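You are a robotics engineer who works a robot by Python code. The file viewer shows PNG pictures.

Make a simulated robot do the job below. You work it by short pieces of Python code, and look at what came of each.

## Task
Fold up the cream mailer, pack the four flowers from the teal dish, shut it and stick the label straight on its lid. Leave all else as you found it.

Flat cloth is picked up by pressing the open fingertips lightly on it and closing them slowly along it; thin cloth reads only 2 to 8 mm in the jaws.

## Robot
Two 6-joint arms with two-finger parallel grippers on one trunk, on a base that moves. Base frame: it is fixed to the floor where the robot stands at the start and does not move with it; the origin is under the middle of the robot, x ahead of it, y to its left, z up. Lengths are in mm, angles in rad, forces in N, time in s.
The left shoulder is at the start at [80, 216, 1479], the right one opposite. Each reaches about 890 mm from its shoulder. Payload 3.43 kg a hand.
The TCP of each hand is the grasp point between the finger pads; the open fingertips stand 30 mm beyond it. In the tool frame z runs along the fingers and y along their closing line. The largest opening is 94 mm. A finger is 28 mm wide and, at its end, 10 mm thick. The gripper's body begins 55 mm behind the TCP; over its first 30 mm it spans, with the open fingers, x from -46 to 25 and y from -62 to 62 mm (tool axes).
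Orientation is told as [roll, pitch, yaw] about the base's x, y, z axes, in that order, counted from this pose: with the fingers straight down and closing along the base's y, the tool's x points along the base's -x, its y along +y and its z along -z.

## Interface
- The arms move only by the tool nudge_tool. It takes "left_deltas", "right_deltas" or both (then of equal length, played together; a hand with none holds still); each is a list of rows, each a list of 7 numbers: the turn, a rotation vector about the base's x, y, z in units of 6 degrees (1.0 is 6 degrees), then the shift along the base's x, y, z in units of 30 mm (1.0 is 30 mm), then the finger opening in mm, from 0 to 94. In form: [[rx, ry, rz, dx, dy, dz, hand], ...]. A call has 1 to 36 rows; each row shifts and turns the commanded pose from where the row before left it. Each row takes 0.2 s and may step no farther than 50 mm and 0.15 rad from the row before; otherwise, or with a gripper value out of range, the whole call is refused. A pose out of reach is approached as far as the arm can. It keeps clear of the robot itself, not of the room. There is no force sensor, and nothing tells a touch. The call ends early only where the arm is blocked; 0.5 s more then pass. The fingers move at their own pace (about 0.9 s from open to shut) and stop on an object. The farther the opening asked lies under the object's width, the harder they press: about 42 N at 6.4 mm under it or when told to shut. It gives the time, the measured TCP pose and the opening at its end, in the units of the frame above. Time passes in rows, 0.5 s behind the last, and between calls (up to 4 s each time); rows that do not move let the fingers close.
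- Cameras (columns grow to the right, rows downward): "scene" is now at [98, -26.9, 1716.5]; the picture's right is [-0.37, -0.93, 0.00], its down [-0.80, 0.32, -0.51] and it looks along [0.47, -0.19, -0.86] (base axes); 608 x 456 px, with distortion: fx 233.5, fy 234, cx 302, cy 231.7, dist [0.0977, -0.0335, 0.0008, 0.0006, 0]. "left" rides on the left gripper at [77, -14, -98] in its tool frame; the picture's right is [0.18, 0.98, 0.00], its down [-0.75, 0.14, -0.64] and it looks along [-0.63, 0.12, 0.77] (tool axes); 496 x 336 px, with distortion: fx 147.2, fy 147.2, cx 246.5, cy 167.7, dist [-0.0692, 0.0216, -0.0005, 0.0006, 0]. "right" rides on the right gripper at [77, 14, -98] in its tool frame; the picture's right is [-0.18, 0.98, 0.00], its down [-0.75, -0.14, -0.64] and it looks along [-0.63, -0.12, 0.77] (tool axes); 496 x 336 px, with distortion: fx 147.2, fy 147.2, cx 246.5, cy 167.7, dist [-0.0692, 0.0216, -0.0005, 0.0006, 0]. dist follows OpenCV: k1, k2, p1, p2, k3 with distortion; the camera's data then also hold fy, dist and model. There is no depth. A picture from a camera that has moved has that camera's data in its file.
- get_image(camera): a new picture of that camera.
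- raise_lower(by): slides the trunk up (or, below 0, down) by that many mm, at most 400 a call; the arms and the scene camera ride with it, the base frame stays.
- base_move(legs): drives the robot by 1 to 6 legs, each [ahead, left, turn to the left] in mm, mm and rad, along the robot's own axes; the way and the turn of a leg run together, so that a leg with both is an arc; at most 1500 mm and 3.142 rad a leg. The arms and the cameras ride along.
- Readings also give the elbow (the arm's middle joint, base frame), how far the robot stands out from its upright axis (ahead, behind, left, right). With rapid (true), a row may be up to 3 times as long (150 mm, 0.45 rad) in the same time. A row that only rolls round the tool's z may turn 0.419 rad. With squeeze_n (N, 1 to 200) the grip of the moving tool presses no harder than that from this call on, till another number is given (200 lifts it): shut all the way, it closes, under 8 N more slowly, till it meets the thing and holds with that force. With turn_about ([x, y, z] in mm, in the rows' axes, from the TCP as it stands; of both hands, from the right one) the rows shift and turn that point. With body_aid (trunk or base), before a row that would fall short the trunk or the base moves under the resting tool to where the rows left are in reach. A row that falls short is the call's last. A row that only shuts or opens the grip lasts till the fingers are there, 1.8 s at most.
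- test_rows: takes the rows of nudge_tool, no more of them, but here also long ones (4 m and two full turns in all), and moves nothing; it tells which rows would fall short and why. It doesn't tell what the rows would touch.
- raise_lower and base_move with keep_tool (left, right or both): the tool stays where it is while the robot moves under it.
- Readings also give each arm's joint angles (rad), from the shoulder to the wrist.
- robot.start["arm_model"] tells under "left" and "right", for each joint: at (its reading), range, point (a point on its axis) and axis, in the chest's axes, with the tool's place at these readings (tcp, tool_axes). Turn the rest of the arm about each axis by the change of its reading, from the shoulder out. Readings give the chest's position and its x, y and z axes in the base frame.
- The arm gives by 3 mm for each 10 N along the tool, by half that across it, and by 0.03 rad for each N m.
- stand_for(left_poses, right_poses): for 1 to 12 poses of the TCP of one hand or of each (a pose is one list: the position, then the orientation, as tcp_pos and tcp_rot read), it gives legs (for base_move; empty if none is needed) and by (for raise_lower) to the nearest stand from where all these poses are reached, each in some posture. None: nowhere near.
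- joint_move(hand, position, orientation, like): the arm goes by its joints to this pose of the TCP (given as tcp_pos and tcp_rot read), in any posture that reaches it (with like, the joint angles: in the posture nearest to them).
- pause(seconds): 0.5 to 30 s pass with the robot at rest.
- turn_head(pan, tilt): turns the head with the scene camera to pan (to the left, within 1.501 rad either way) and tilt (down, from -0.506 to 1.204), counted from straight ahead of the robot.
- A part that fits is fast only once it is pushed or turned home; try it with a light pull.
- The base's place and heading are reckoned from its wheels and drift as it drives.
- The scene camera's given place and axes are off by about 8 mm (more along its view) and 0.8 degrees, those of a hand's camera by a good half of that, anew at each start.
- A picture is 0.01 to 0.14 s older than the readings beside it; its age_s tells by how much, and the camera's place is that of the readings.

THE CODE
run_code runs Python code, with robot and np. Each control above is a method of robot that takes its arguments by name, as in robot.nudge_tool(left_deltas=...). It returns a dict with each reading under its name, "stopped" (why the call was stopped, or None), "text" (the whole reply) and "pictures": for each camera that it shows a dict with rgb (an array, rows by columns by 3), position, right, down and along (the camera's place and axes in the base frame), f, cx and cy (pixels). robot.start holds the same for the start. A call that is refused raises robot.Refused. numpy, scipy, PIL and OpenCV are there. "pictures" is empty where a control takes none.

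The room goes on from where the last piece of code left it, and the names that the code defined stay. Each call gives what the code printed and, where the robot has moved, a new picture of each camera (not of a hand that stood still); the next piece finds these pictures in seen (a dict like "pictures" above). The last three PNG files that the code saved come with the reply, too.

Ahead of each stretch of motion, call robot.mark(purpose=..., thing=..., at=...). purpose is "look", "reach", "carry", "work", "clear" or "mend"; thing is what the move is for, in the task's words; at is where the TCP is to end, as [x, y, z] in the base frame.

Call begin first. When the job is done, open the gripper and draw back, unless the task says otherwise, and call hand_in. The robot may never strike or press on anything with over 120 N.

Request:
begin()

```text
The code runs in /workdir/runs/start0.
t: 0.0
left_tcp_pos: [480.6, 123.7, 996.1]
left_tcp_rot: [0.001, -0.002, 0.001]
left_opening: 94.0
left_joint angles: [-0.227, 0.175, 0.0, 1.738, 0.0, -1.913, 0.227]
left_elbow: [175.4, 190.1, 1129.5]
right_tcp_pos: [429.8, -313.1, 1004.2]
right_tcp_rot: [0.0, 0.0, 0.002]
right_opening: 94.1
right_joint angles: [0.271, 0.054, 0.0, 1.922, 0.0, -1.974, -0.271]
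right_elbow: [133.1, -229.4, 1119.7]
trunk travel left (down, up): [-811.0, 29.0]
robot x, y, heading: [-1.8, -0.5, 0.001]
stands out: [527.0, 332.0, 304.0, 375.0]
chest position: [0.3, 0.0, 1479.8]
chest axes: [[1.0, 0.0, -0.0002], [0.0, 1.0, 0.0], [0.0002, 0.0, 1.0]]
head pan, tilt: [-0.377, 1.035]
at 0 s; pictures: scene, right, left
```

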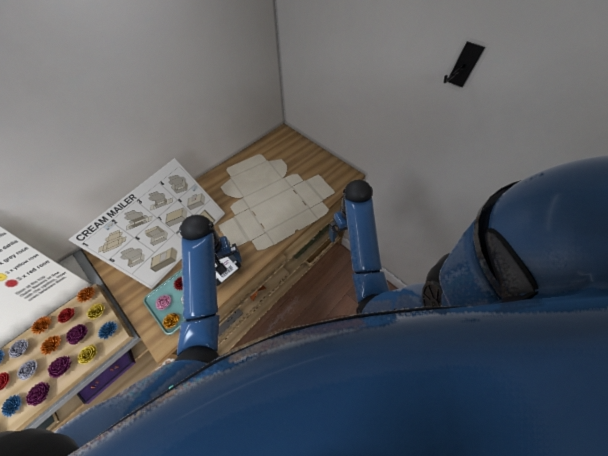

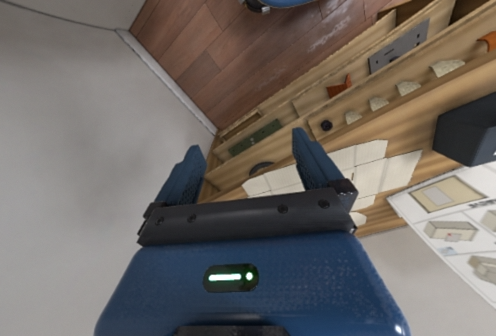

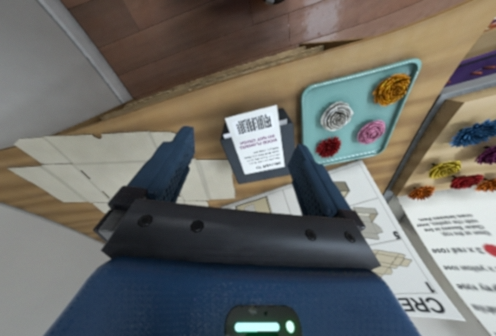

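```python
import numpy as np, cv2, json
from PIL import Image
s=robot.start
print(s.keys())
for k,v in s.items():
    if k not in('pictures','text'): print(k, v)
for c,p in s['pictures'].items():
    print(c,{k:v for k,v in p.items() if k!='rgb'})
def up(rgb,name,box=None,k=3):
    im=Image.fromarray(rgb)
    if box: im=im.crop(box)
    im=im.resize((int(im.width*k),int(im.height*k)),Image.LANCZOS); im.save(name)
up(s['pictures']['scene']['rgb'],'a.png',(40,110,380,370),4)
up(s['pictures']['left']['rgb'],'b.png',None,3)
up(s['pictures']['right']['rgb'],'c.png',None,3)
```

```text
dict_keys(['stopped', 'text', 't', 'left_tcp_pos', 'left_tcp_rot', 'left_opening', 'left_joint angles', 'left_elbow', 'right_tcp_pos', 'right_tcp_rot', 'right_opening', 'right_joint angles', 'right_elbow', 'trunk travel left (down, up)', 'robot x, y, heading', 'stands out', 'chest position', 'chest axes', 'head pan, tilt', 'pictures', 'arm_model'])
stopped None
t 0.0
left_tcp_pos [480.6, 123.7, 996.1]
left_tcp_rot [0.001, -0.002, 0.001]
left_opening 94.0
left_joint angles [-0.227, 0.175, 0.0, 1.738, 0.0, -1.913, 0.227]
left_elbow [175.4, 190.1, 1129.5]
right_tcp_pos [429.8, -313.1, 1004.2]
right_tcp_rot [0.0, 0.0, 0.002]
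right_opening 94.1
right_joint angles [0.271, 0.054, 0.0, 1.922, 0.0, -1.974, -0.271]
right_elbow [133.1, -229.4, 1119.7]
trunk travel left (down, up) [-811.0, 29.0]
robot x, y, heading [-1.8, -0.5, 0.001]
stands out [527.0, 332.0, 304.0, 375.0]
chest position [0.3, 0.0, 1479.8]
chest axes [[1.0, 0.0, -0.0002], [0.0, 1.0, 0.0], [0.0002, 0.0, 1.0]]
head pan, tilt [-0.377, 1.035]
arm_model {'left': {'at': [-0.22707, 0.17523, 0.0, 1.73748, 0.0, -1.91288, 0.22707], 'range': [[-1.8675, 1.8675], [-1.15192, 2.16421], [0.0, 0.0], [0.03491, 2.56563], [-2.86234, 2.86234], [-2.00713, 2.00713], [-3.00197, 3.00197]], 'point': [[79.7, 215.7, 102.1], [79.7, 215.7, 0.2], [98.2, 211.4, -106.8], [176.9, 193.2, -350.2], [282.2, 168.9, -351.0], [480.4, 123.1, -278.5], [480.5, 123.1, -348.5]], 'axis': [[-0.0002, 0.0, 1.0], [-0.2251, -0.9743, 0.0], [0.0, 0.0, 0.0], [-0.2251, -0.9743, 0.0], [-0.9178, 0.2121, -0.3356], [-0.2251, -0.9743, 0.0], [-0.0001, 0.0, 1.0]], 'slides': [False, False, False, False, False, False, False], 'tcp': [480.5, 123.1, -483.5], 'tool_axes': [[-1.0, 0.0, -0.0001], [0.0, 1.0, 0.0], [0.0001, 0.0, -1.0]]}, 'right': {'at': [0.2714, 0.05358, 0.0, 1.92108, -0.00017, -1.97467, -0.2714], 'range': [[-1.8675, 1.8675], [-1.15192, 2.16421], [0.0, 0.0], [0.03491, 2.56563], [-2.86234, 2.86234], [-2.00713, 2.00713], [-3.00197, 3.00197]], 'point': [[79.7, -215.6, 102.1], [79.7, -215.6, 0.2], [85.3, -217.1, -108.3], [134.1, -230.7, -359.7], [238.1, -259.6, -353.8], [429.4, -312.9, -268.9], [429.4, -312.9, -338.9]], 'axis': [[0.0002, 0.0, -1.0], [-0.268, -0.9634, 0.0], [0.0, 0.0, 0.0], [-0.268, -0.9634, 0.0], [0.8859, -0.2465, 0.3931], [-0.2681, -0.9634, 0.0001], [0.0002, -0.0001, -1.0]], 'slides': [False, False, False, False, False, False, False], 'tcp': [429.5, -312.9, -473.9], 'tool_axes':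 [[-1.0, 0.0001, -0.0002], [0.0001, 1.0, -0.0001], [0.0002, -0.0001, -1.0]]}}
scene {'position': array([  98. ,  -26.9, 1716.5]), 'right': array([-0.3688, -0.9295,  0.    ]), 'down': array([-0.7994,  0.3171, -0.5102]), 'along': array([ 0.4743, -0.1882, -0.86  ]), 'f': 233.5, 'cx': 302.0, 'cy': 231.7, 'fy': 234.0, 'dist': array([ 0.0977, -0.0335,  0.0008,  0.0006,  0.    ]), 'model': 'radial', 'age_s': 0.045}
right {'position': array([ 352.4, -300. , 1104.5]), 'right': array([1.826e-01, 9.832e-01, 5.000e-04]), 'down': array([ 0.7534, -0.1403,  0.6423]), 'along': array([ 0.6317, -0.1169, -0.7664]), 'f': 147.2, 'cx': 246.5, 'cy': 167.7, 'fy': 147.2, 'dist': array([-0.0692,  0.0216, -0.0005,  0.0006,  0.    ]), 'model': 'radial', 'age_s': 0.044}
left {'position': array([ 403.4,  108.4, 1093.2]), 'right': array([-0.1842,  0.9829, -0.0011]), 'down': array([0.754 , 0.142 , 0.6414]), 'along': array([ 0.6305,  0.1174, -0.7673]), 'f': 147.2, 'cx': 246.5, 'cy': 167.7, 'fy': 147.2, 'dist': array([-0.0692,  0.0216, -0.0005,  0.0006,  0.    ]), 'model': 'radial', 'age_s': 0.051}
at 0 s; pictures: a.png, b.png, c.png
```

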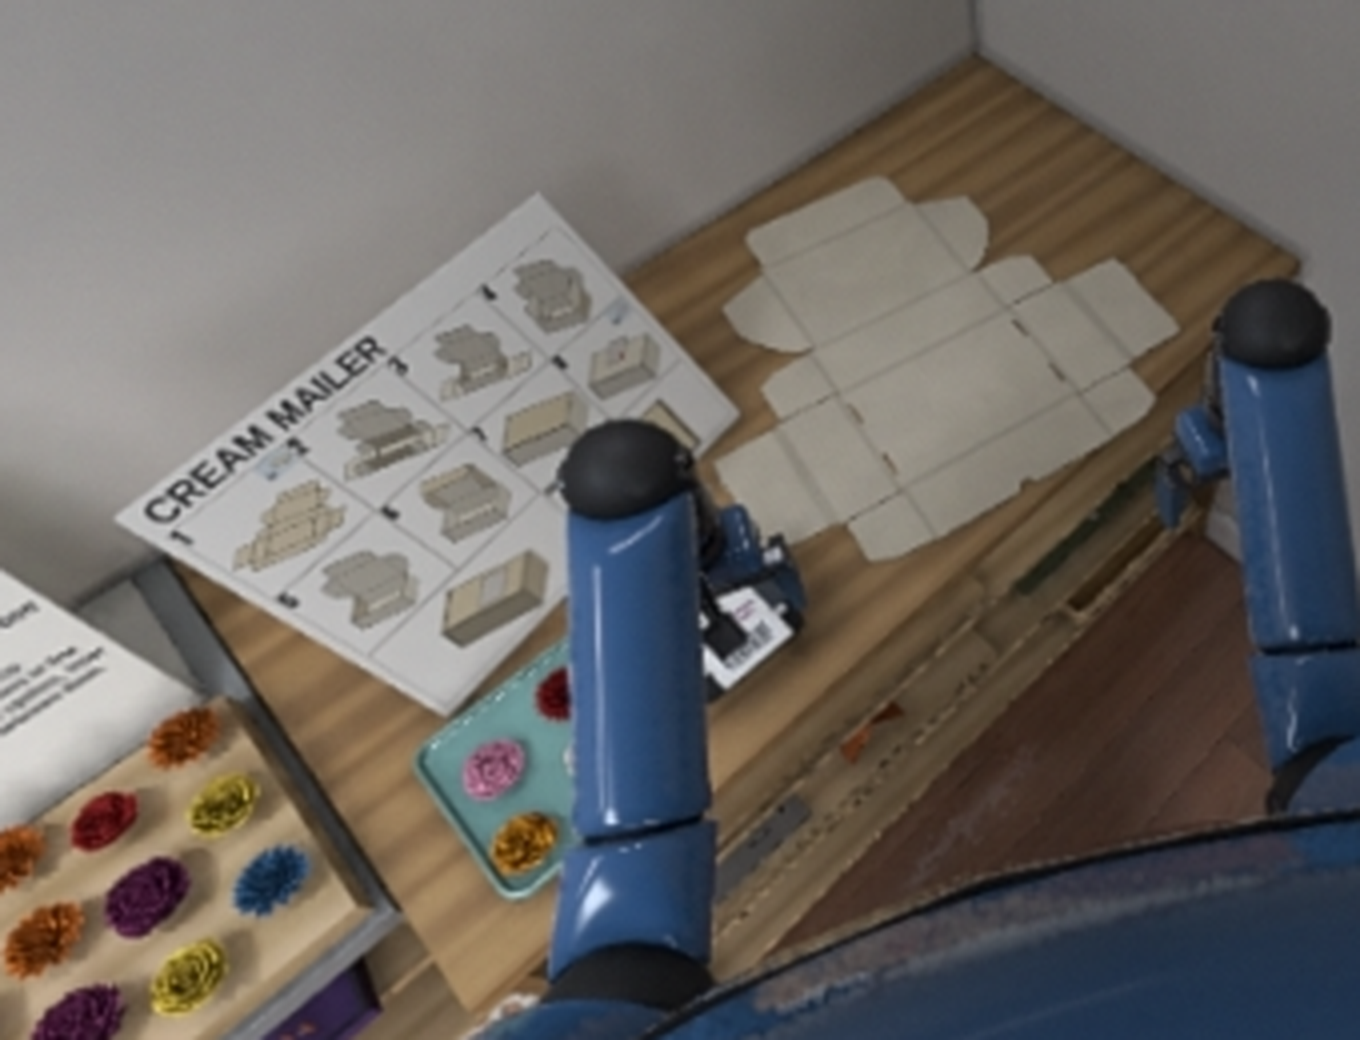

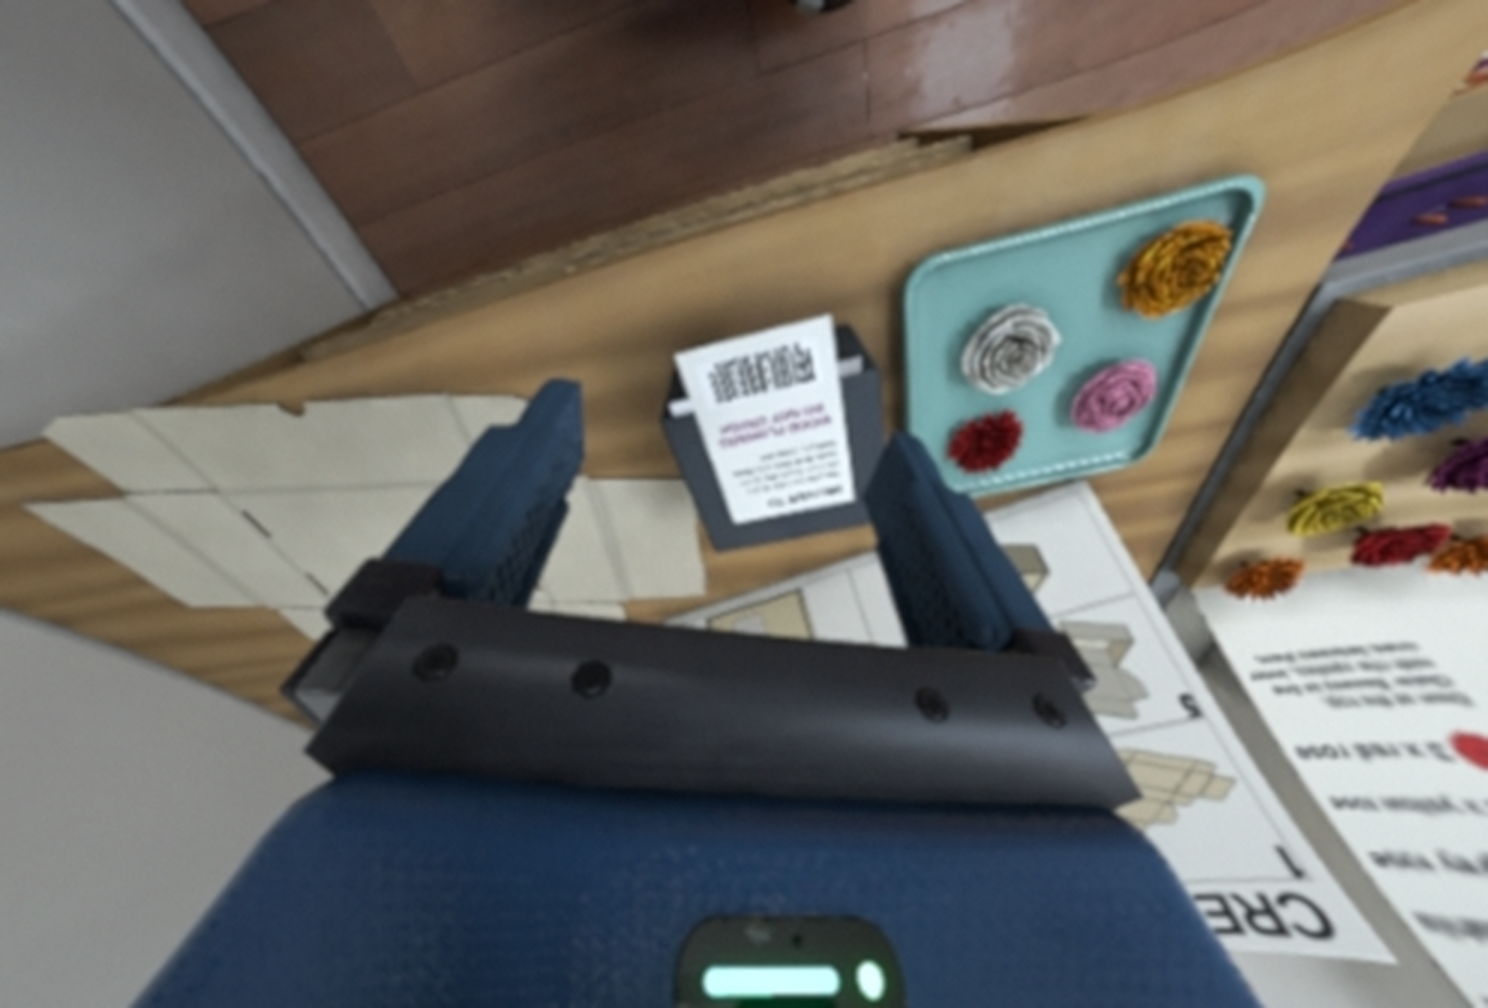

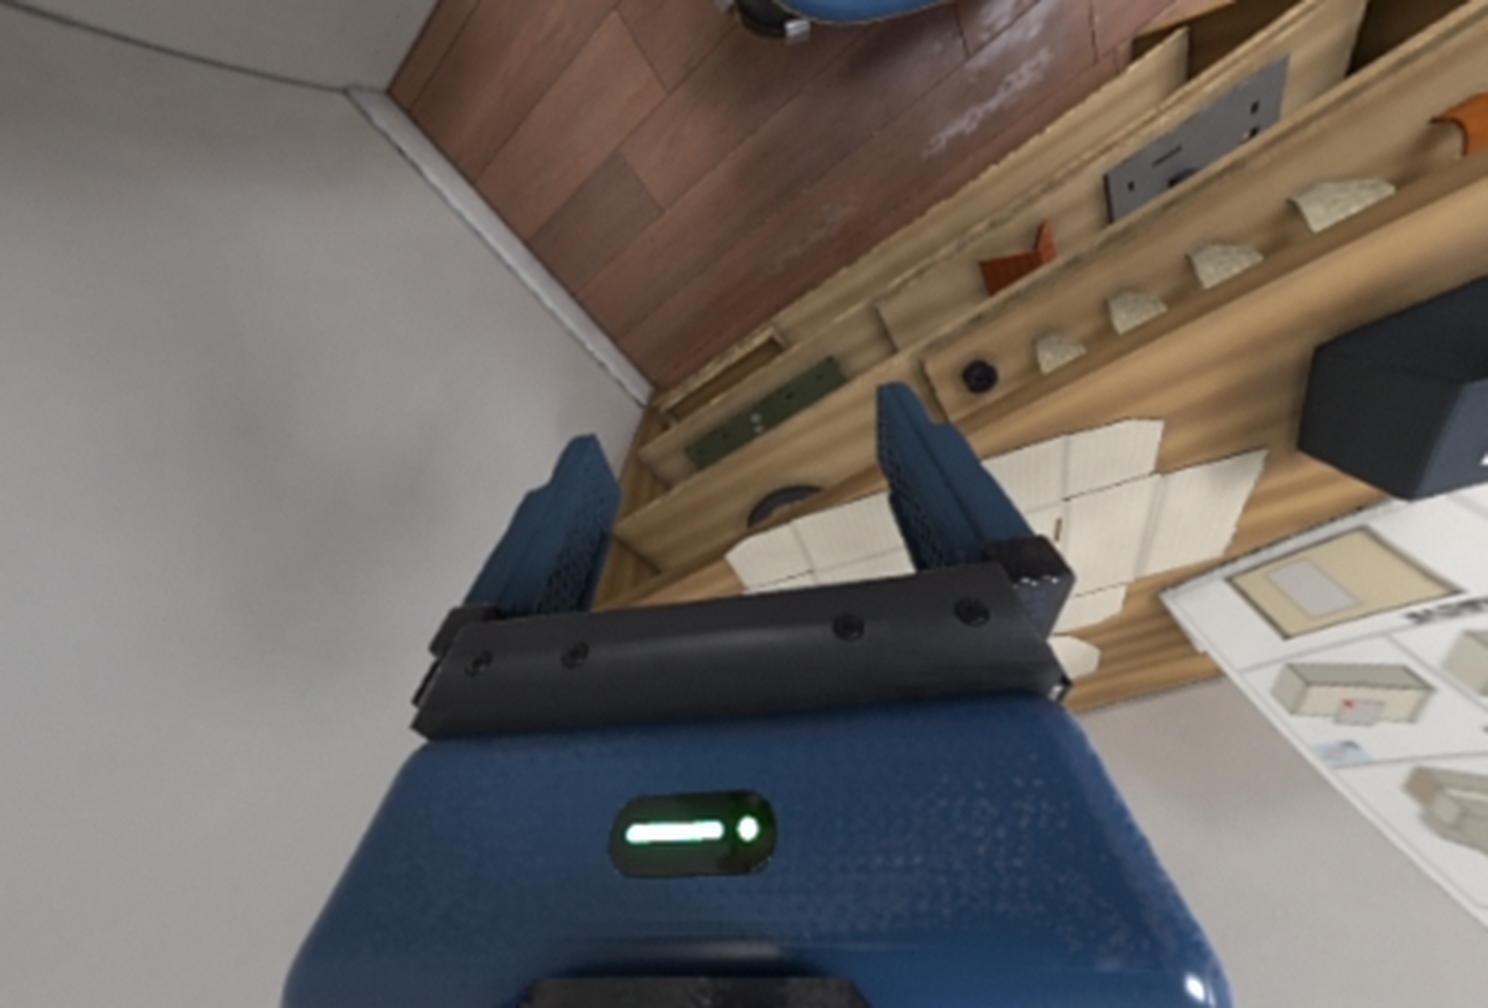

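```python
import time
from scipy.spatial.transform import Rotation as Rot
def K_(p): return np.array([[p['f'],0,p['cx']],[0,p.get('fy',p['f']),p['cy']],[0,0,1.]])
def Rc_(p):
    M=np.array([p['right'],p['down'],p['along']],float)
    U,_,Vt=np.linalg.svd(M); return U@Vt
def ray(p,u,v):
    n=cv2.undistortPointsIter(np.array([[[u,v]]],float),K_(p),np.array(p['dist'],float),None,None,(3,100,1e-9))[0,0]
    d=Rc_(p).T@np.array([n[0],n[1],1.]); return d/np.linalg.norm(d)
def proj(p,P):
    P=np.atleast_2d(np.array(P,float)); Q=(P-p['position'])@Rc_(p).T
    x=Q[:,0]/Q[:,2]; y=Q[:,1]/Q[:,2]; k1,k2,p1,p2,k3=p['dist']; r2=x*x+y*y
    f=1+k1*r2+k2*r2*r2+k3*r2**3
    xd=x*f+2*p1*x*y+p2*(r2+2*x*x); yd=y*f+p1*(r2+2*y*y)+2*p2*x*y
    o=np.stack([p['f']*xd+p['cx'],p.get('fy',p['f'])*yd+p['cy']],1)
    o[(Q[:,2]<=1)|(r2>(3.2 if p['f']>200 else 6))]=-1e4
    return o
def onz(p,u,v,z):
    d=ray(p,u,v); return p['position']+d*(z-p['position'][2])/d[2]
def tri(obs):
    A=np.zeros((3,3));b=np.zeros(3)
    for p,u,v in obs:
        d=ray(p,u,v); M=np.eye(3)-np.outer(d,d); A+=M; b+=M@p['position']
    X=np.linalg.solve(A,b)
    return X,[float(np.linalg.norm(np.cross(X-p['position'],ray(p,u,v)))) for p,u,v in obs]
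def grab(cam,n=1):
    acc=None
    for i in range(n):
        r=robot.get_image(camera=cam); p=r['pictures'][cam]
        acc=p['rgb'].astype(float) if acc is None else acc+p['rgb']
    p=dict(p); p['rgb']=np.clip(acc/n,0,255).astype(np.uint8); return p
t0=time.time()
S0=grab('scene',6); L0=grab('left',6); R0=grab('right',6)
print(time.time()-t0, S0['position'],L0['position'],R0['position'])
r=robot.get_image(camera='scene'); print(r['text'])
up(S0['rgb'],'a.png',(60,150,235,295),8)
up(S0['rgb'],'b.png',(205,140,345,260),10)
```

```text
8.981400728225708 [  98.   -26.9 1716.5] [ 403.4  108.4 1093.2] [ 352.4 -300.  1104.5]
taken
at 0 s; pictures: a.png, b.png
```

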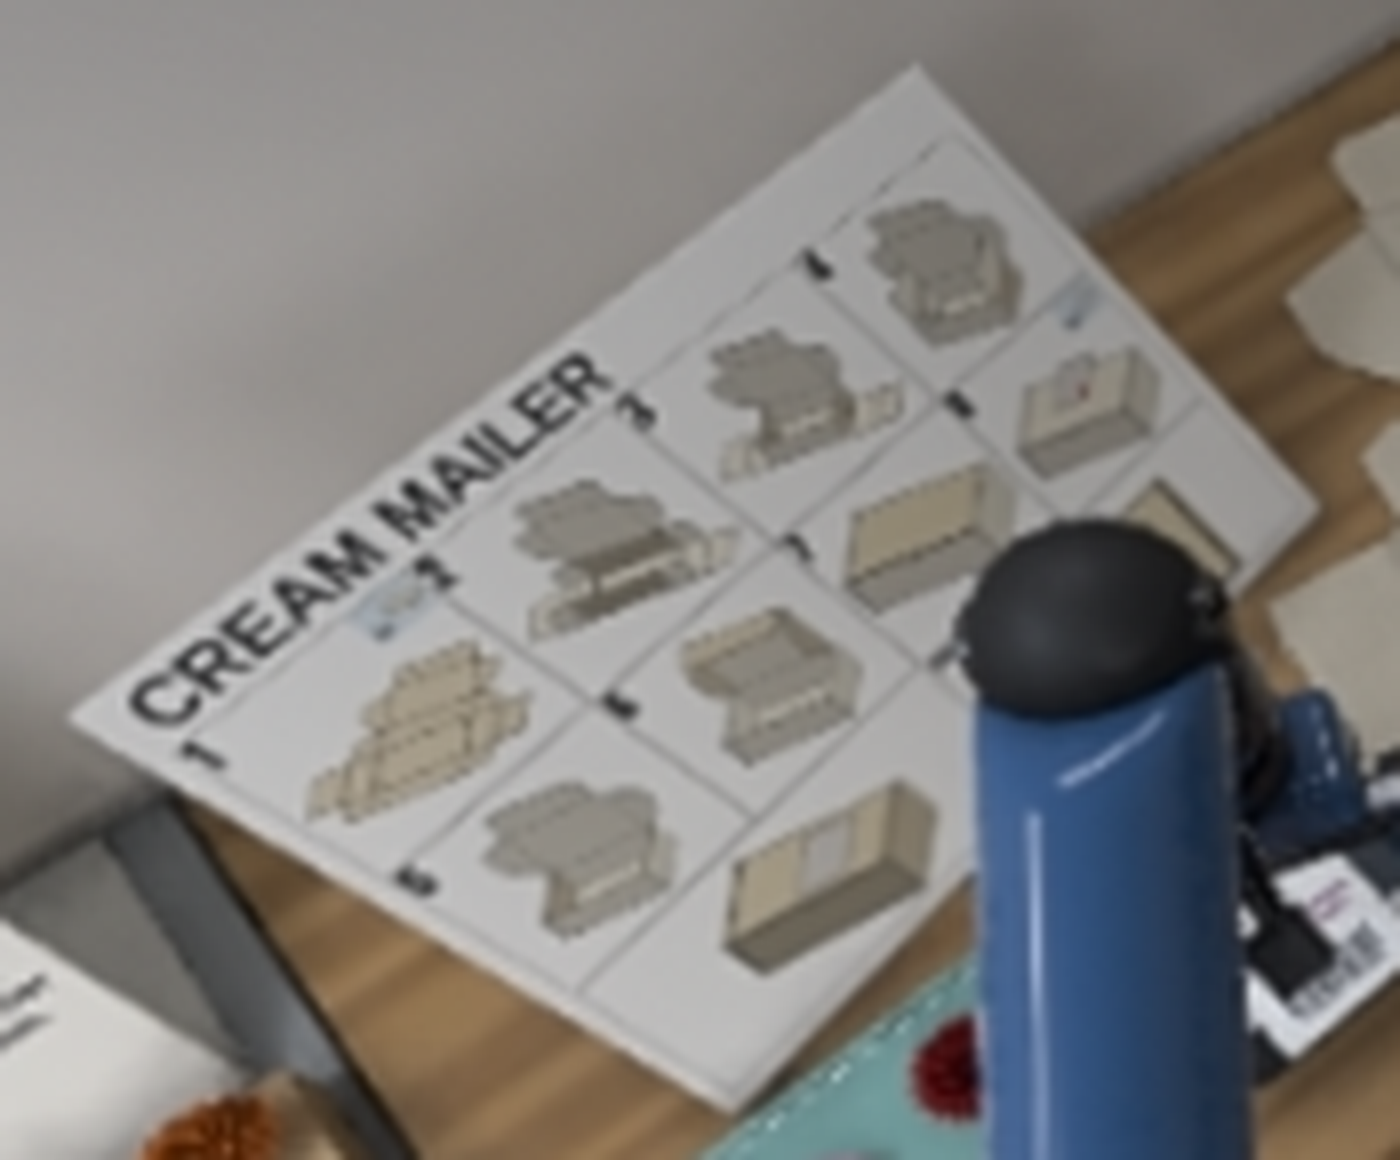

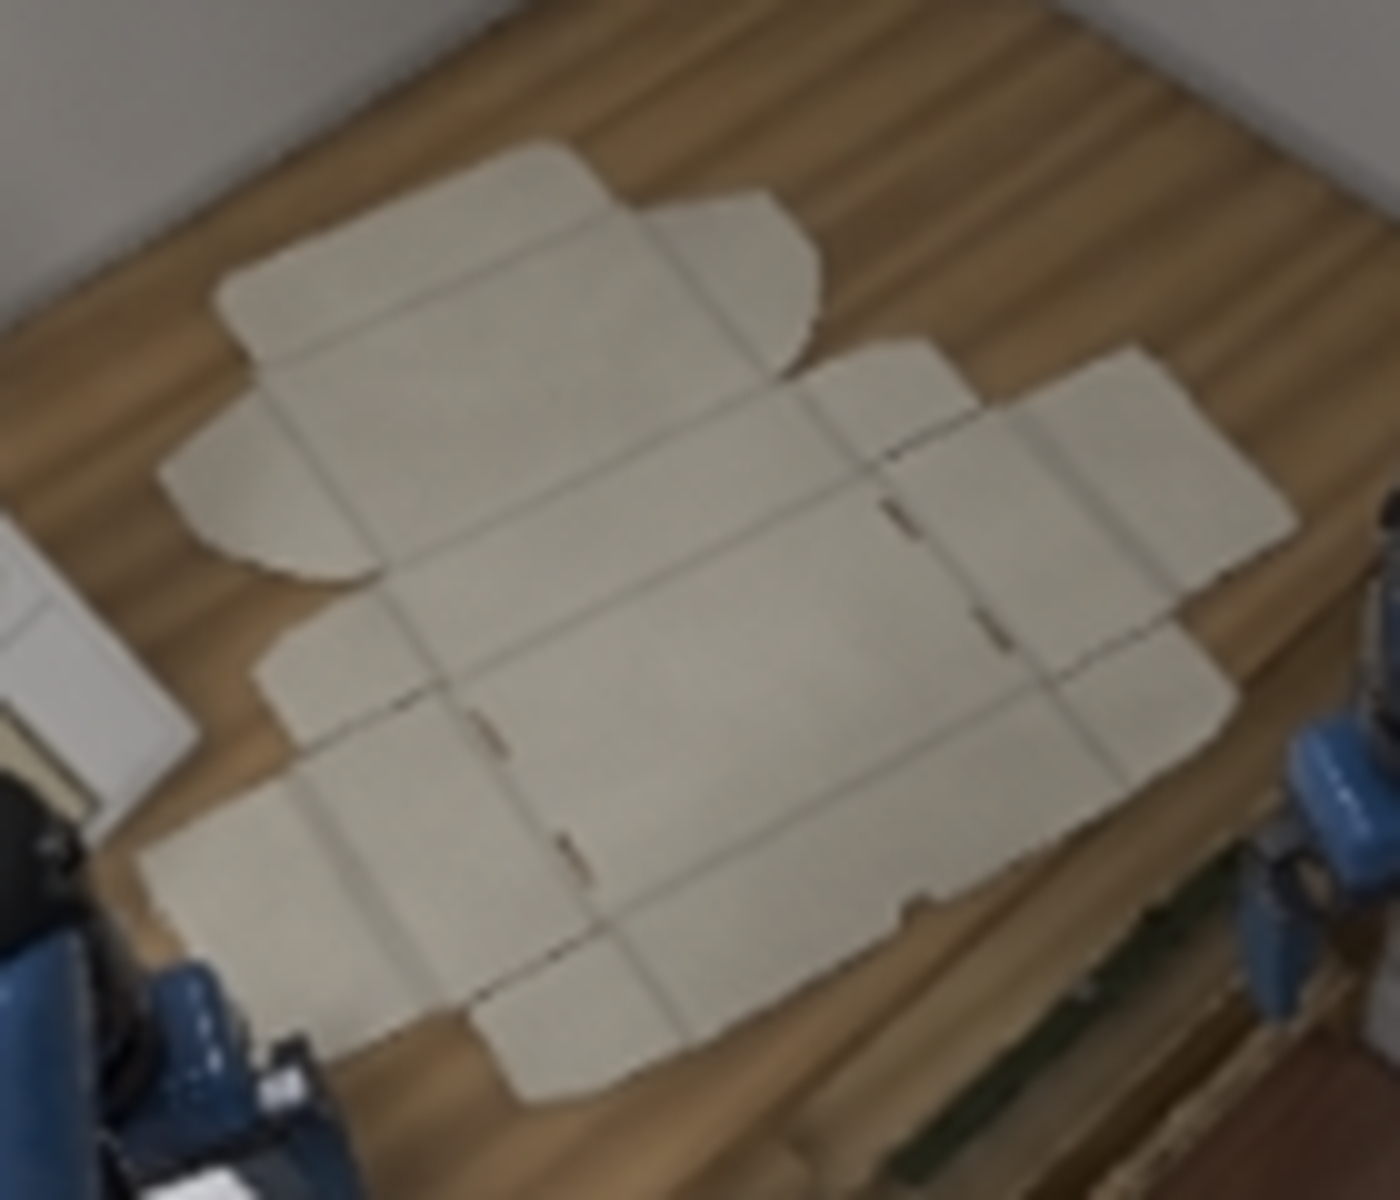

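```python
def sb(X,Y): return (S0,205+X/10-.5,140+Y/10-.5)
def h3(p,X,Y): return (p,X/3-.5,Y/3-.5)
for n,o in dict(notch=[sb(915,897),h3(L0,292,414)],fr=[sb(1048,683),h3(L0,216,490)],tip=[sb(1297,523),h3(L0,24,505)],ear=[sb(1240,692),h3(L0,43,430)],
   fl=[sb(605,922),h3(R0,1063,498)],li=[sb(140,855),h3(L0,706,595)],le=[sb(470,1010),h3(R0,1157,472)],le2=[sb(525,1102),h3(R0,1162,421)],lw=[sb(690,1045),h3(R0,1066,434),h3(L0,447,397)],li2=[h3(R0,1266,450),h3(L0,690,480)],li3=[h3(R0,1224,555),h3(L0,706,595),sb(140,855)]).items():
    X,e=tri(o); print(n,X.round(1),np.round(e,1))
def topview(p,z,x0,x1,y0,y1,k,name=None,grid=50):
    # image: up=+x, left=+y
    xs=x1-(np.arange(int((x1-x0)*k))+.5)/k; ys=y1-(np.arange(int((y1-y0)*k))+.5)/k
    Y,X=np.meshgrid(ys,xs); P=np.stack([X.ravel(),Y.ravel(),np.full(X.size,z)],1)
    uv=proj(p,P).astype(np.float32).reshape(X.shape+(2,))
    im=cv2.remap(p['rgb'],uv[...,0],uv[...,1],cv2.INTER_CUBIC)
    im=np.ascontiguousarray(im)
    if grid:
        for x in range(int(np.ceil(x0/grid)*grid),int(x1),grid):
            r_=int((x1-x)*k); cv2.line(im,(0,r_),(14,r_),(255,255,0),1); cv2.putText(im,str(x),(16,r_+4),0,.45,(255,255,0),1)
            for y in range(int(np.ceil(y0/grid)*grid),int(y1),grid):
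                cv2.drawMarker(im,(int((y1-y)*k),r_),(0,255,255),0,6,1)
        for y in range(int(np.ceil(y0/grid)*grid),int(y1),grid):
            c=int((y1-y)*k); cv2.line(im,(c,0),(c,14),(255,255,0),1); cv2.putText(im,str(y),(c-14,28),0,.45,(255,255,0),1)
    if name: Image.fromarray(im).save(name)
    return im
```

```text
notch [ 622.8 -207.   799.8] [2.9 2.9]
fr [ 714.2 -309.7  801.2] [0.4 0.4]
tip [ 755.  -461.2  807.7] [0.3 0.3]
ear [ 671.  -392.6  803.7] [2.4 2.4]
fl [645.8 -66.9 816. ] [9. 9.]
li [799.  131.1 775.7] [11.5 11.5]
le [ 6.214e+02 -8.000e-01  8.239e+02] [7.5 7.5]
le2 [574.  -11.2 817.9] [6.8 6.8]
lw [579.8 -79.5 807. ] [9.7 7.1 3.8]
li2 [625.8 106.9 800.3] [0. 0.]
li3 [761.2 128.1 810.3] [ 7.4 10.9 16.3]
at 0 s; pictures: none, as the robot has not moved
```

```python
topview(S0,803,350,1100,-620,520,1.3,'a.png')
topview(L0,803,350,1100,-620,520,1.3,'b.png')
topview(R0,803,350,1100,-620,520,1.3,'c.png');
```

```text
at 0 s; pictures: a.png, b.png, c.png
```

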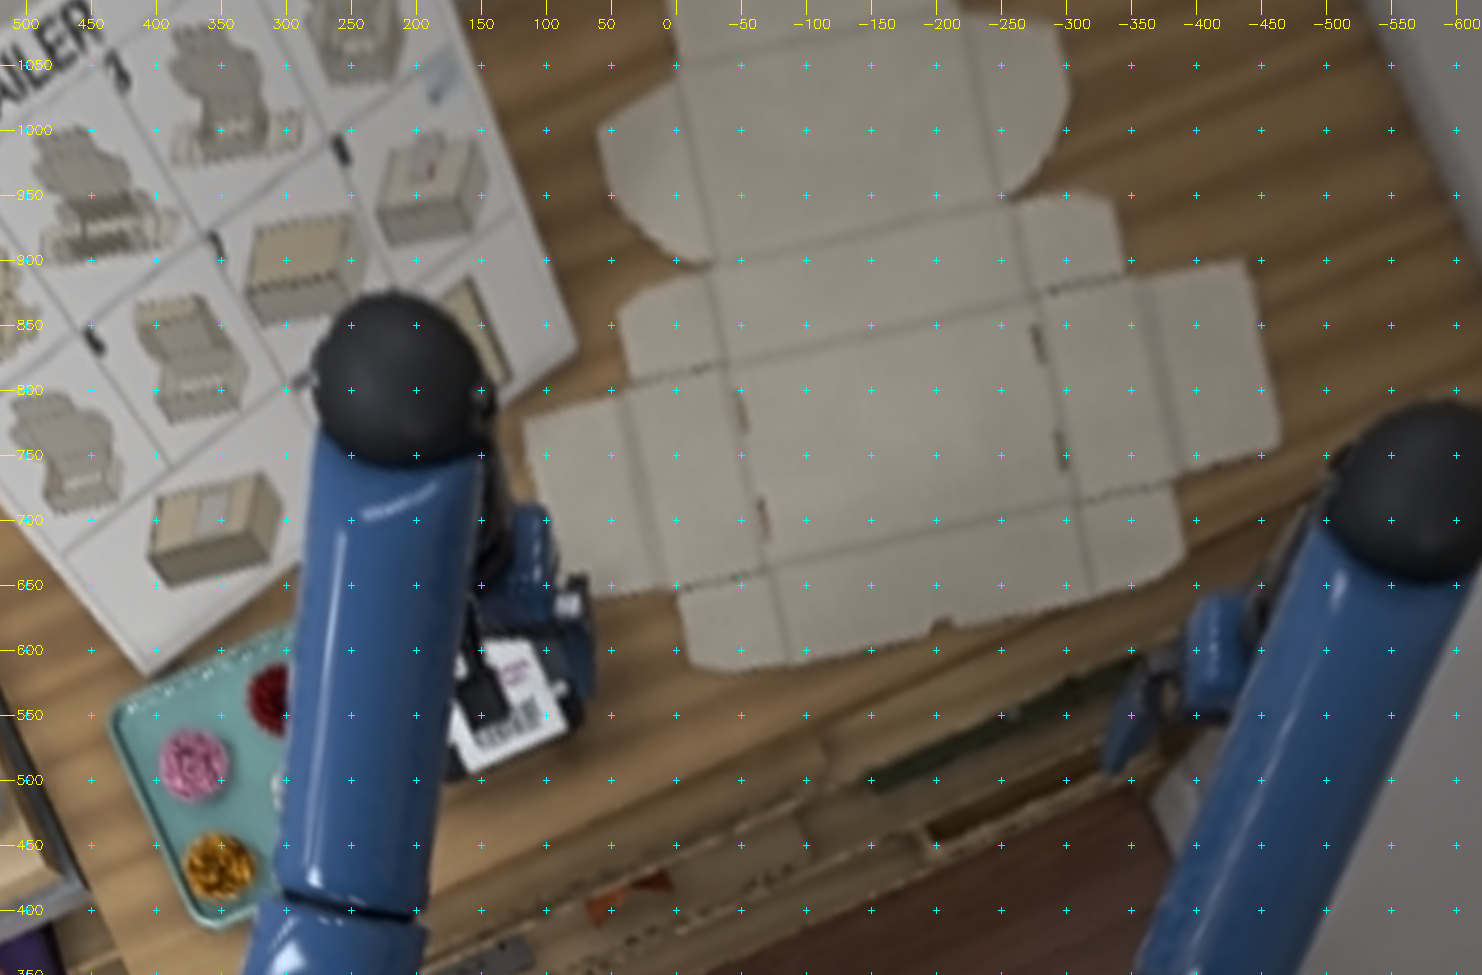

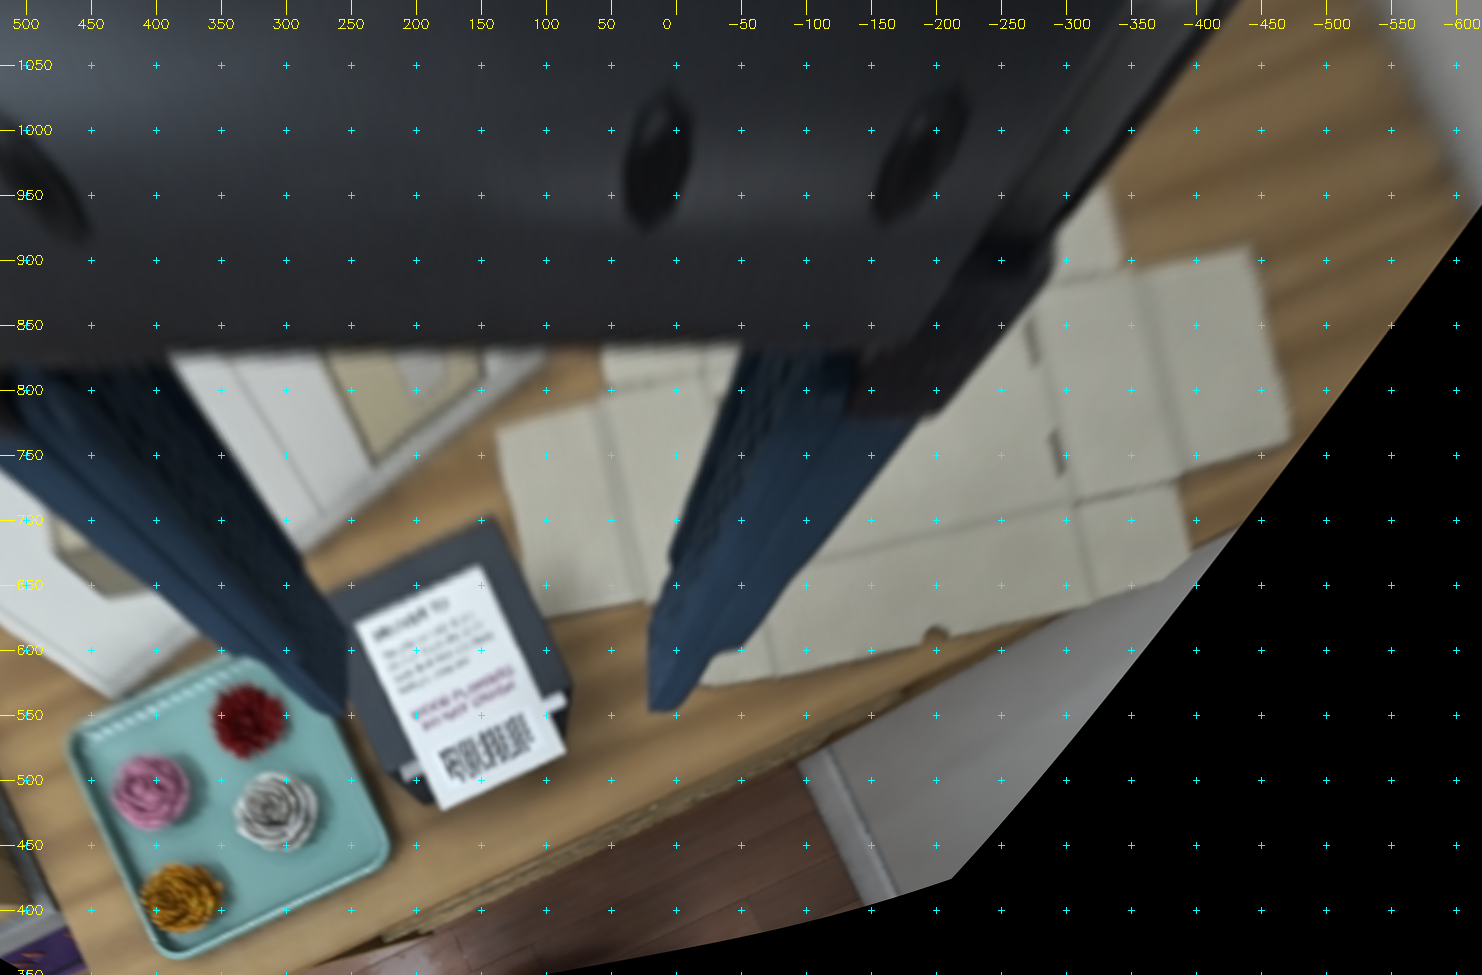

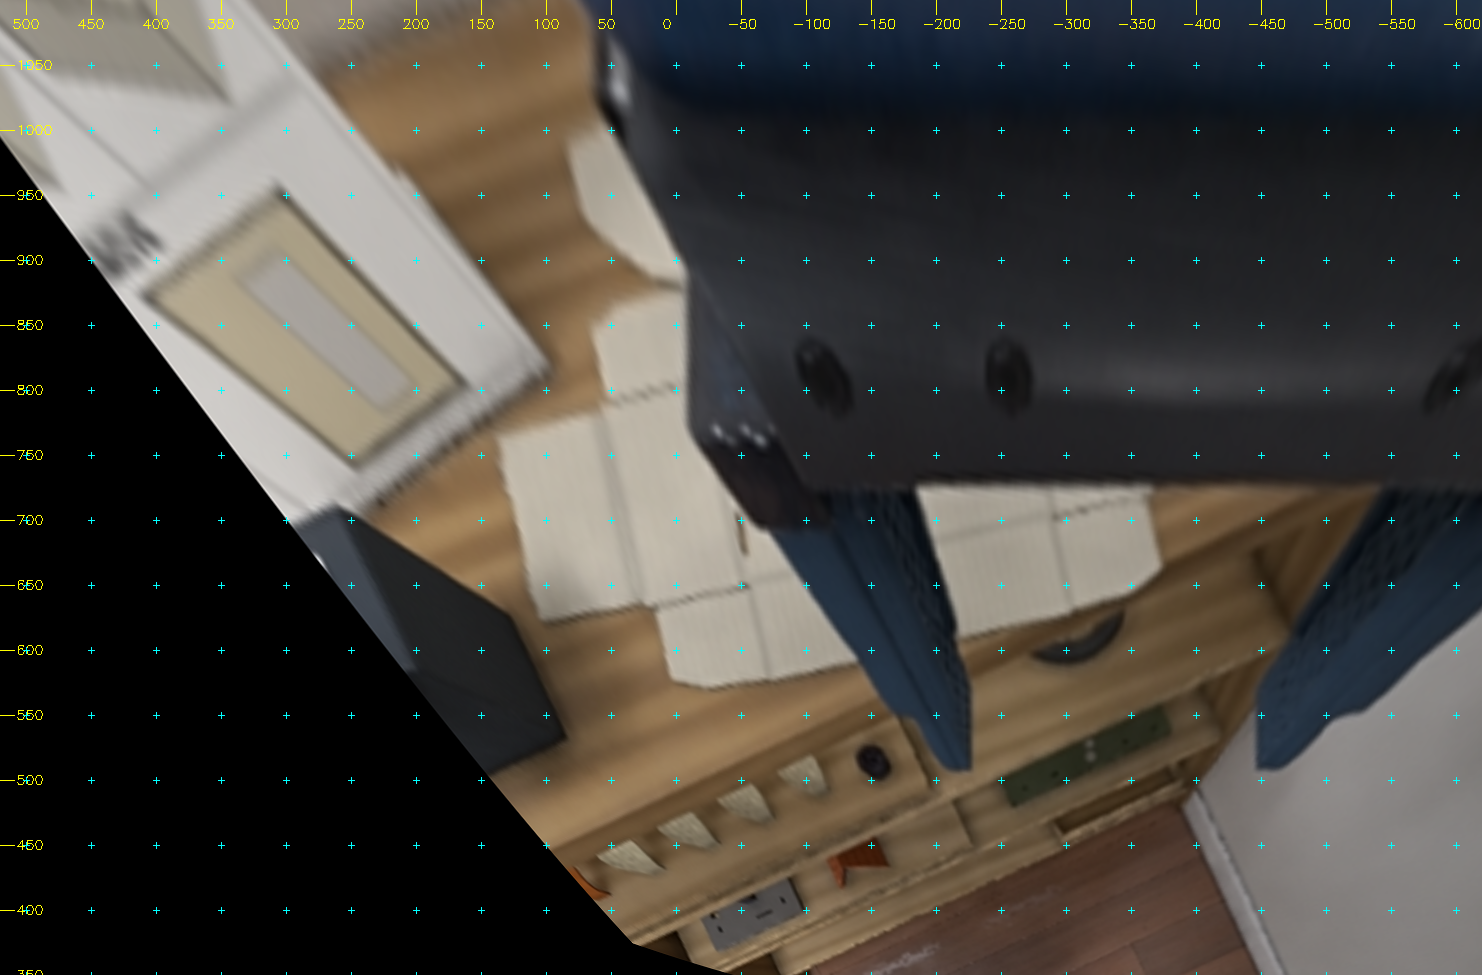

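```python
up(L0['rgb'],'a.png',(0,100,250,225),6)
up(R0['rgb'],'b.png',(230,110,496,320),6)
up(R0['rgb'][::-1,::-1].copy(),'c.png',(0,20,130,190),7)
```

```text
at 0 s; pictures: a.png, b.png, c.png
```

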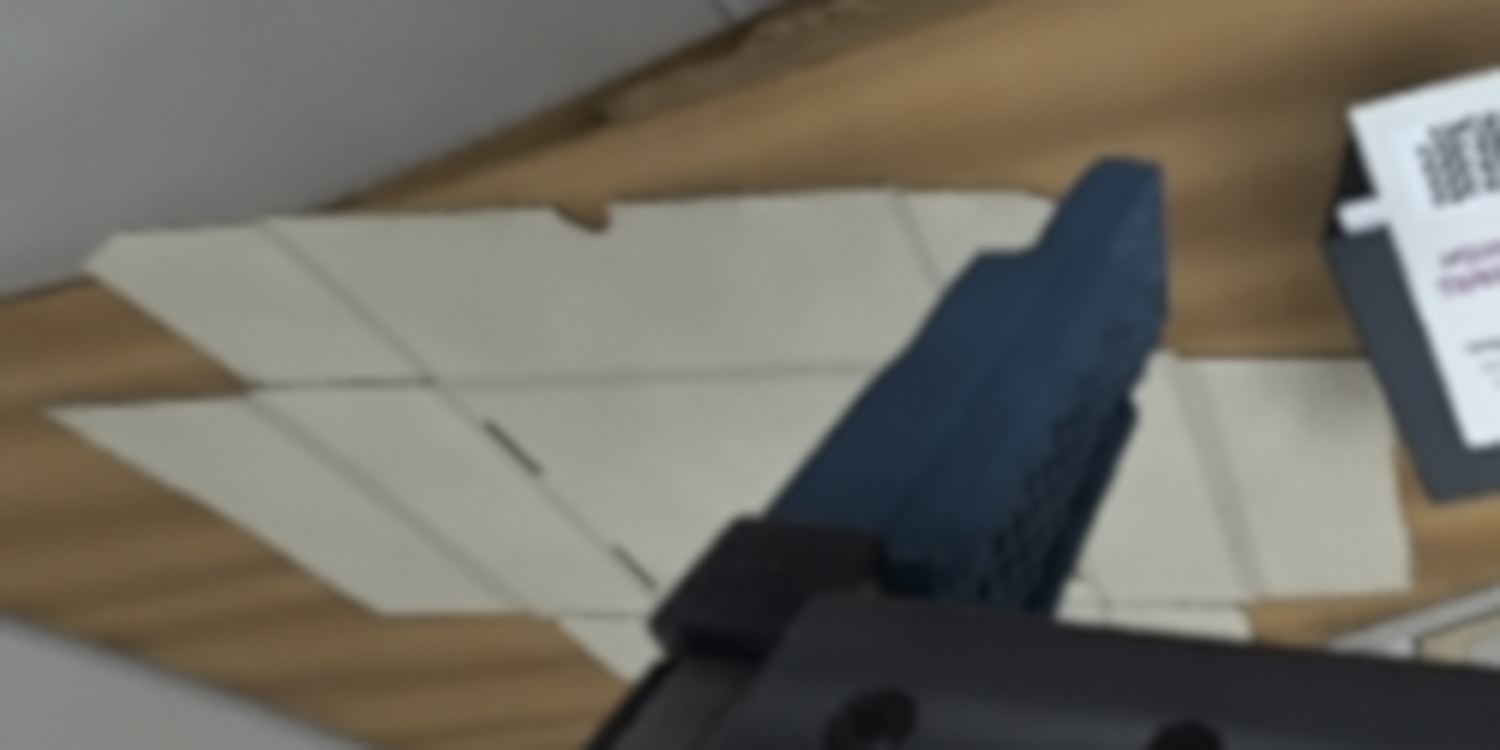

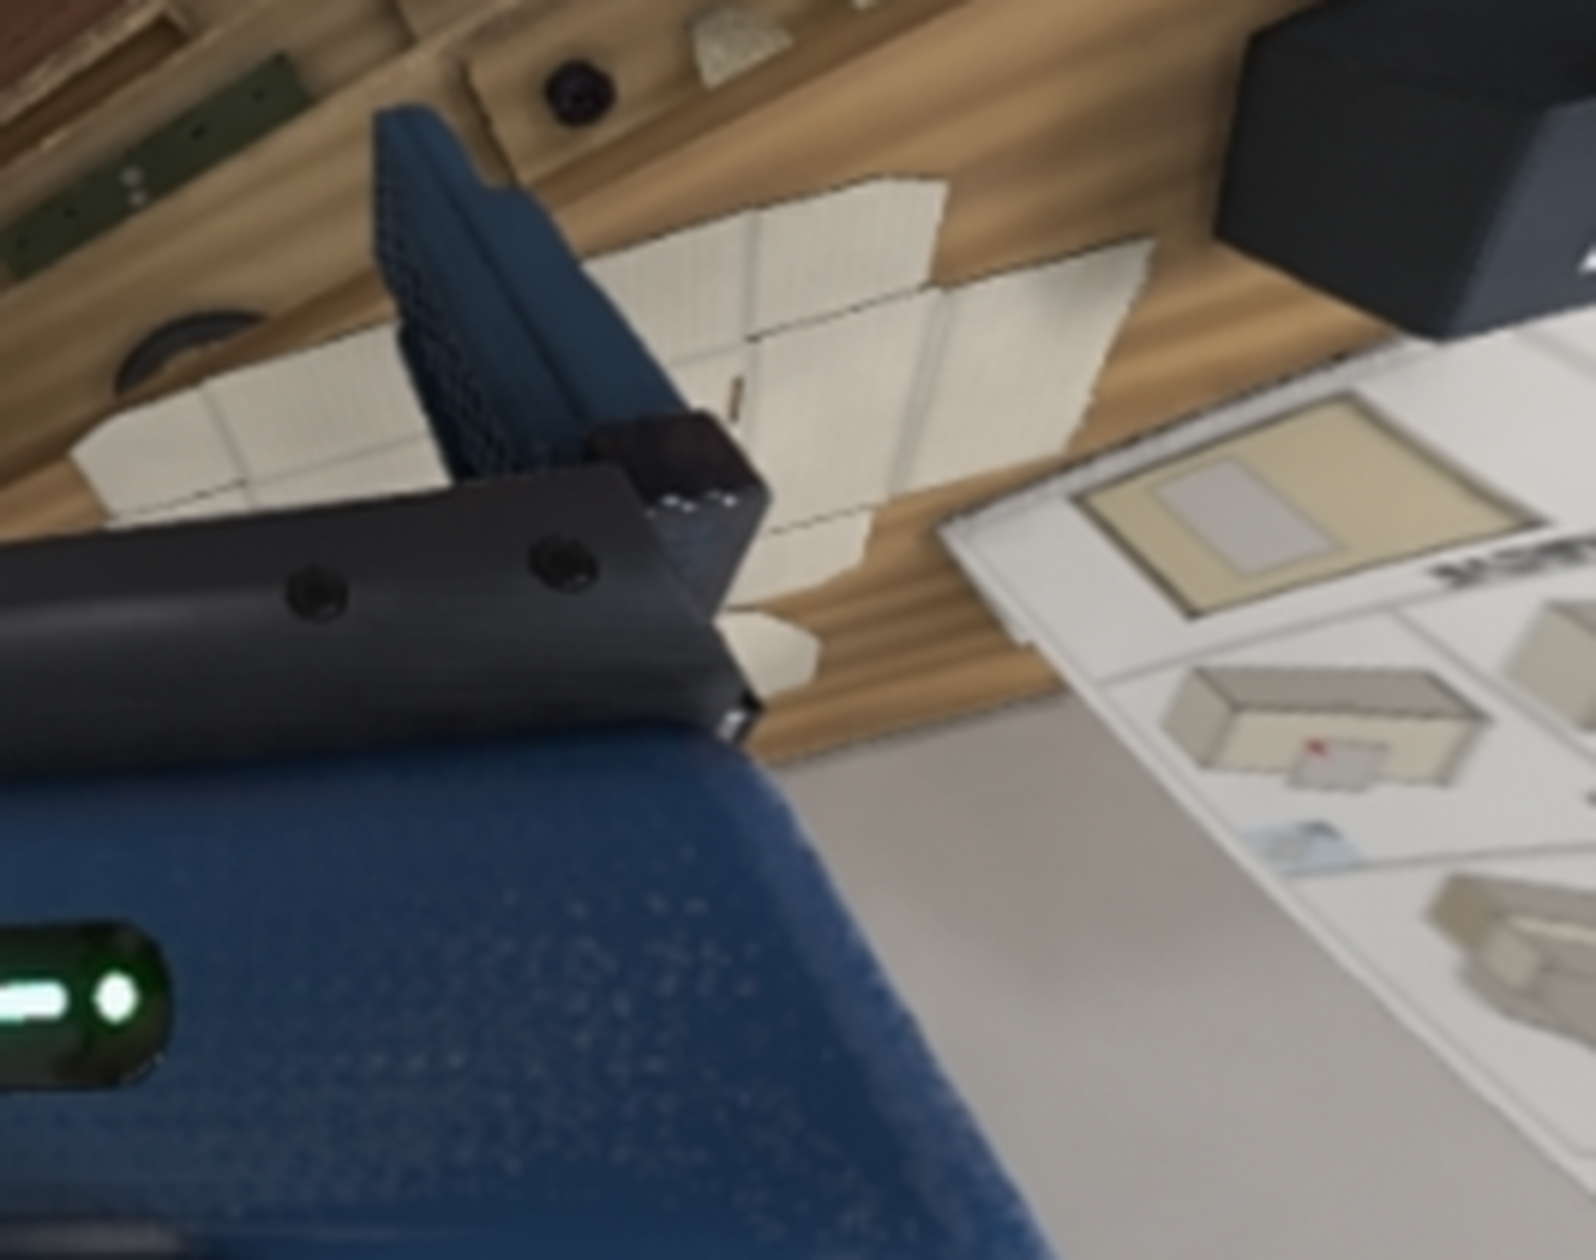

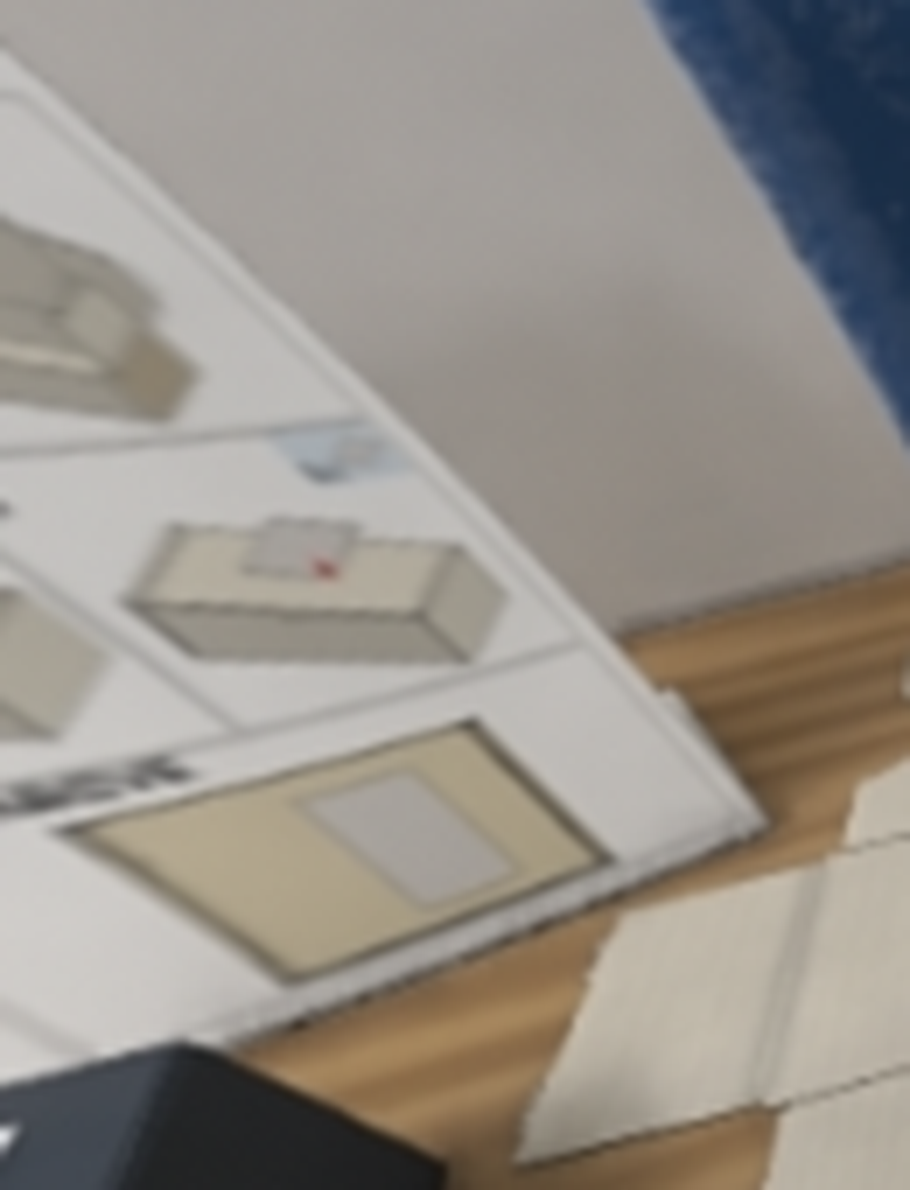

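```python
from scipy.optimize import least_squares
def sa(X,Y): return (60+X/8-.5,150+Y/8-.5)
c_s=[sa(68,718),sa(917,63),sa(1320,510),sa(735,1113)]  # TL,TR,BR,BL
BR,e=tri([(S0,*c_s[2]),(R0,230+938/6-.5,110+527/6-.5)]); print(BR,e)
# fit rectangle
def rect(x):
    o=x[:3]; R=Rot.from_euler('ZY',x[3:5]).as_matrix(); w,h=x[5:7]
    a=-R[:,1]; b=R[:,0]   # a: to the right, b: up the sheet
    return o,a,b,np.array([o+b*h-a*w,o+b*h,o,o-a*w])
def res(x):
    o,a,b,C=rect(x); return np.r_[(proj(S0,C)-np.array(c_s)).ravel(),(x[2]-808)*.3]
f=least_squares(res,[830,80,808,.4,-.8,400,350]); print(f.x,f.fun.round(2))
o,a,b,C=rect(f.x); print(C.round(0)); sheet=(o,a,b,f.x[5],f.x[6])
def planeview(p,o,a,b,w,h,k,name=None):
    s_=(np.arange(int(w*k))+.5)/k; t_=h-(np.arange(int(h*k))+.5)/k
    S_,T_=np.meshgrid(s_,t_); P=o+S_.reshape(-1,1)*a+T_.reshape(-1,1)*b
    uv=proj(p,P).astype(np.float32).reshape(S_.shape+(2,))
    im=cv2.remap(p['rgb'],uv[...,0],uv[...,1],cv2.INTER_CUBIC)
    if name: Image.fromarray(im).save(name)
    return im
w,h=f.x[5:7]
planeview(S0,o-a*(w+20)-b*20,a,b,w+40,h+40,3,'a.png')
planeview(R0,o-a*(w+20)-b*20,a,b,w+40,h+40,3,'b.png')
planeview(L0,o-a*(w+20)-b*20,a,b,w+40,h+40,3,'c.png');
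```

```text
[806.91736955  77.8480152  819.48164611] [9.308480921289918, 9.308480921290007]
[ 8.28061777e+02  7.62174491e+01  8.08000000e+02  6.55592963e-01
 -1.06198861e+00  4.13542412e+02  2.97844574e+02] [-0.05 -0.18  0.12  0.13 -0.2  -0.16  0.1   0.23 -0.  ]
[[ 691.  492. 1068.]
 [ 943.  165. 1068.]
 [ 828.   76.  808.]
 [ 576.  404.  808.]]
at 0 s; pictures: a.png, b.png, c.png
```

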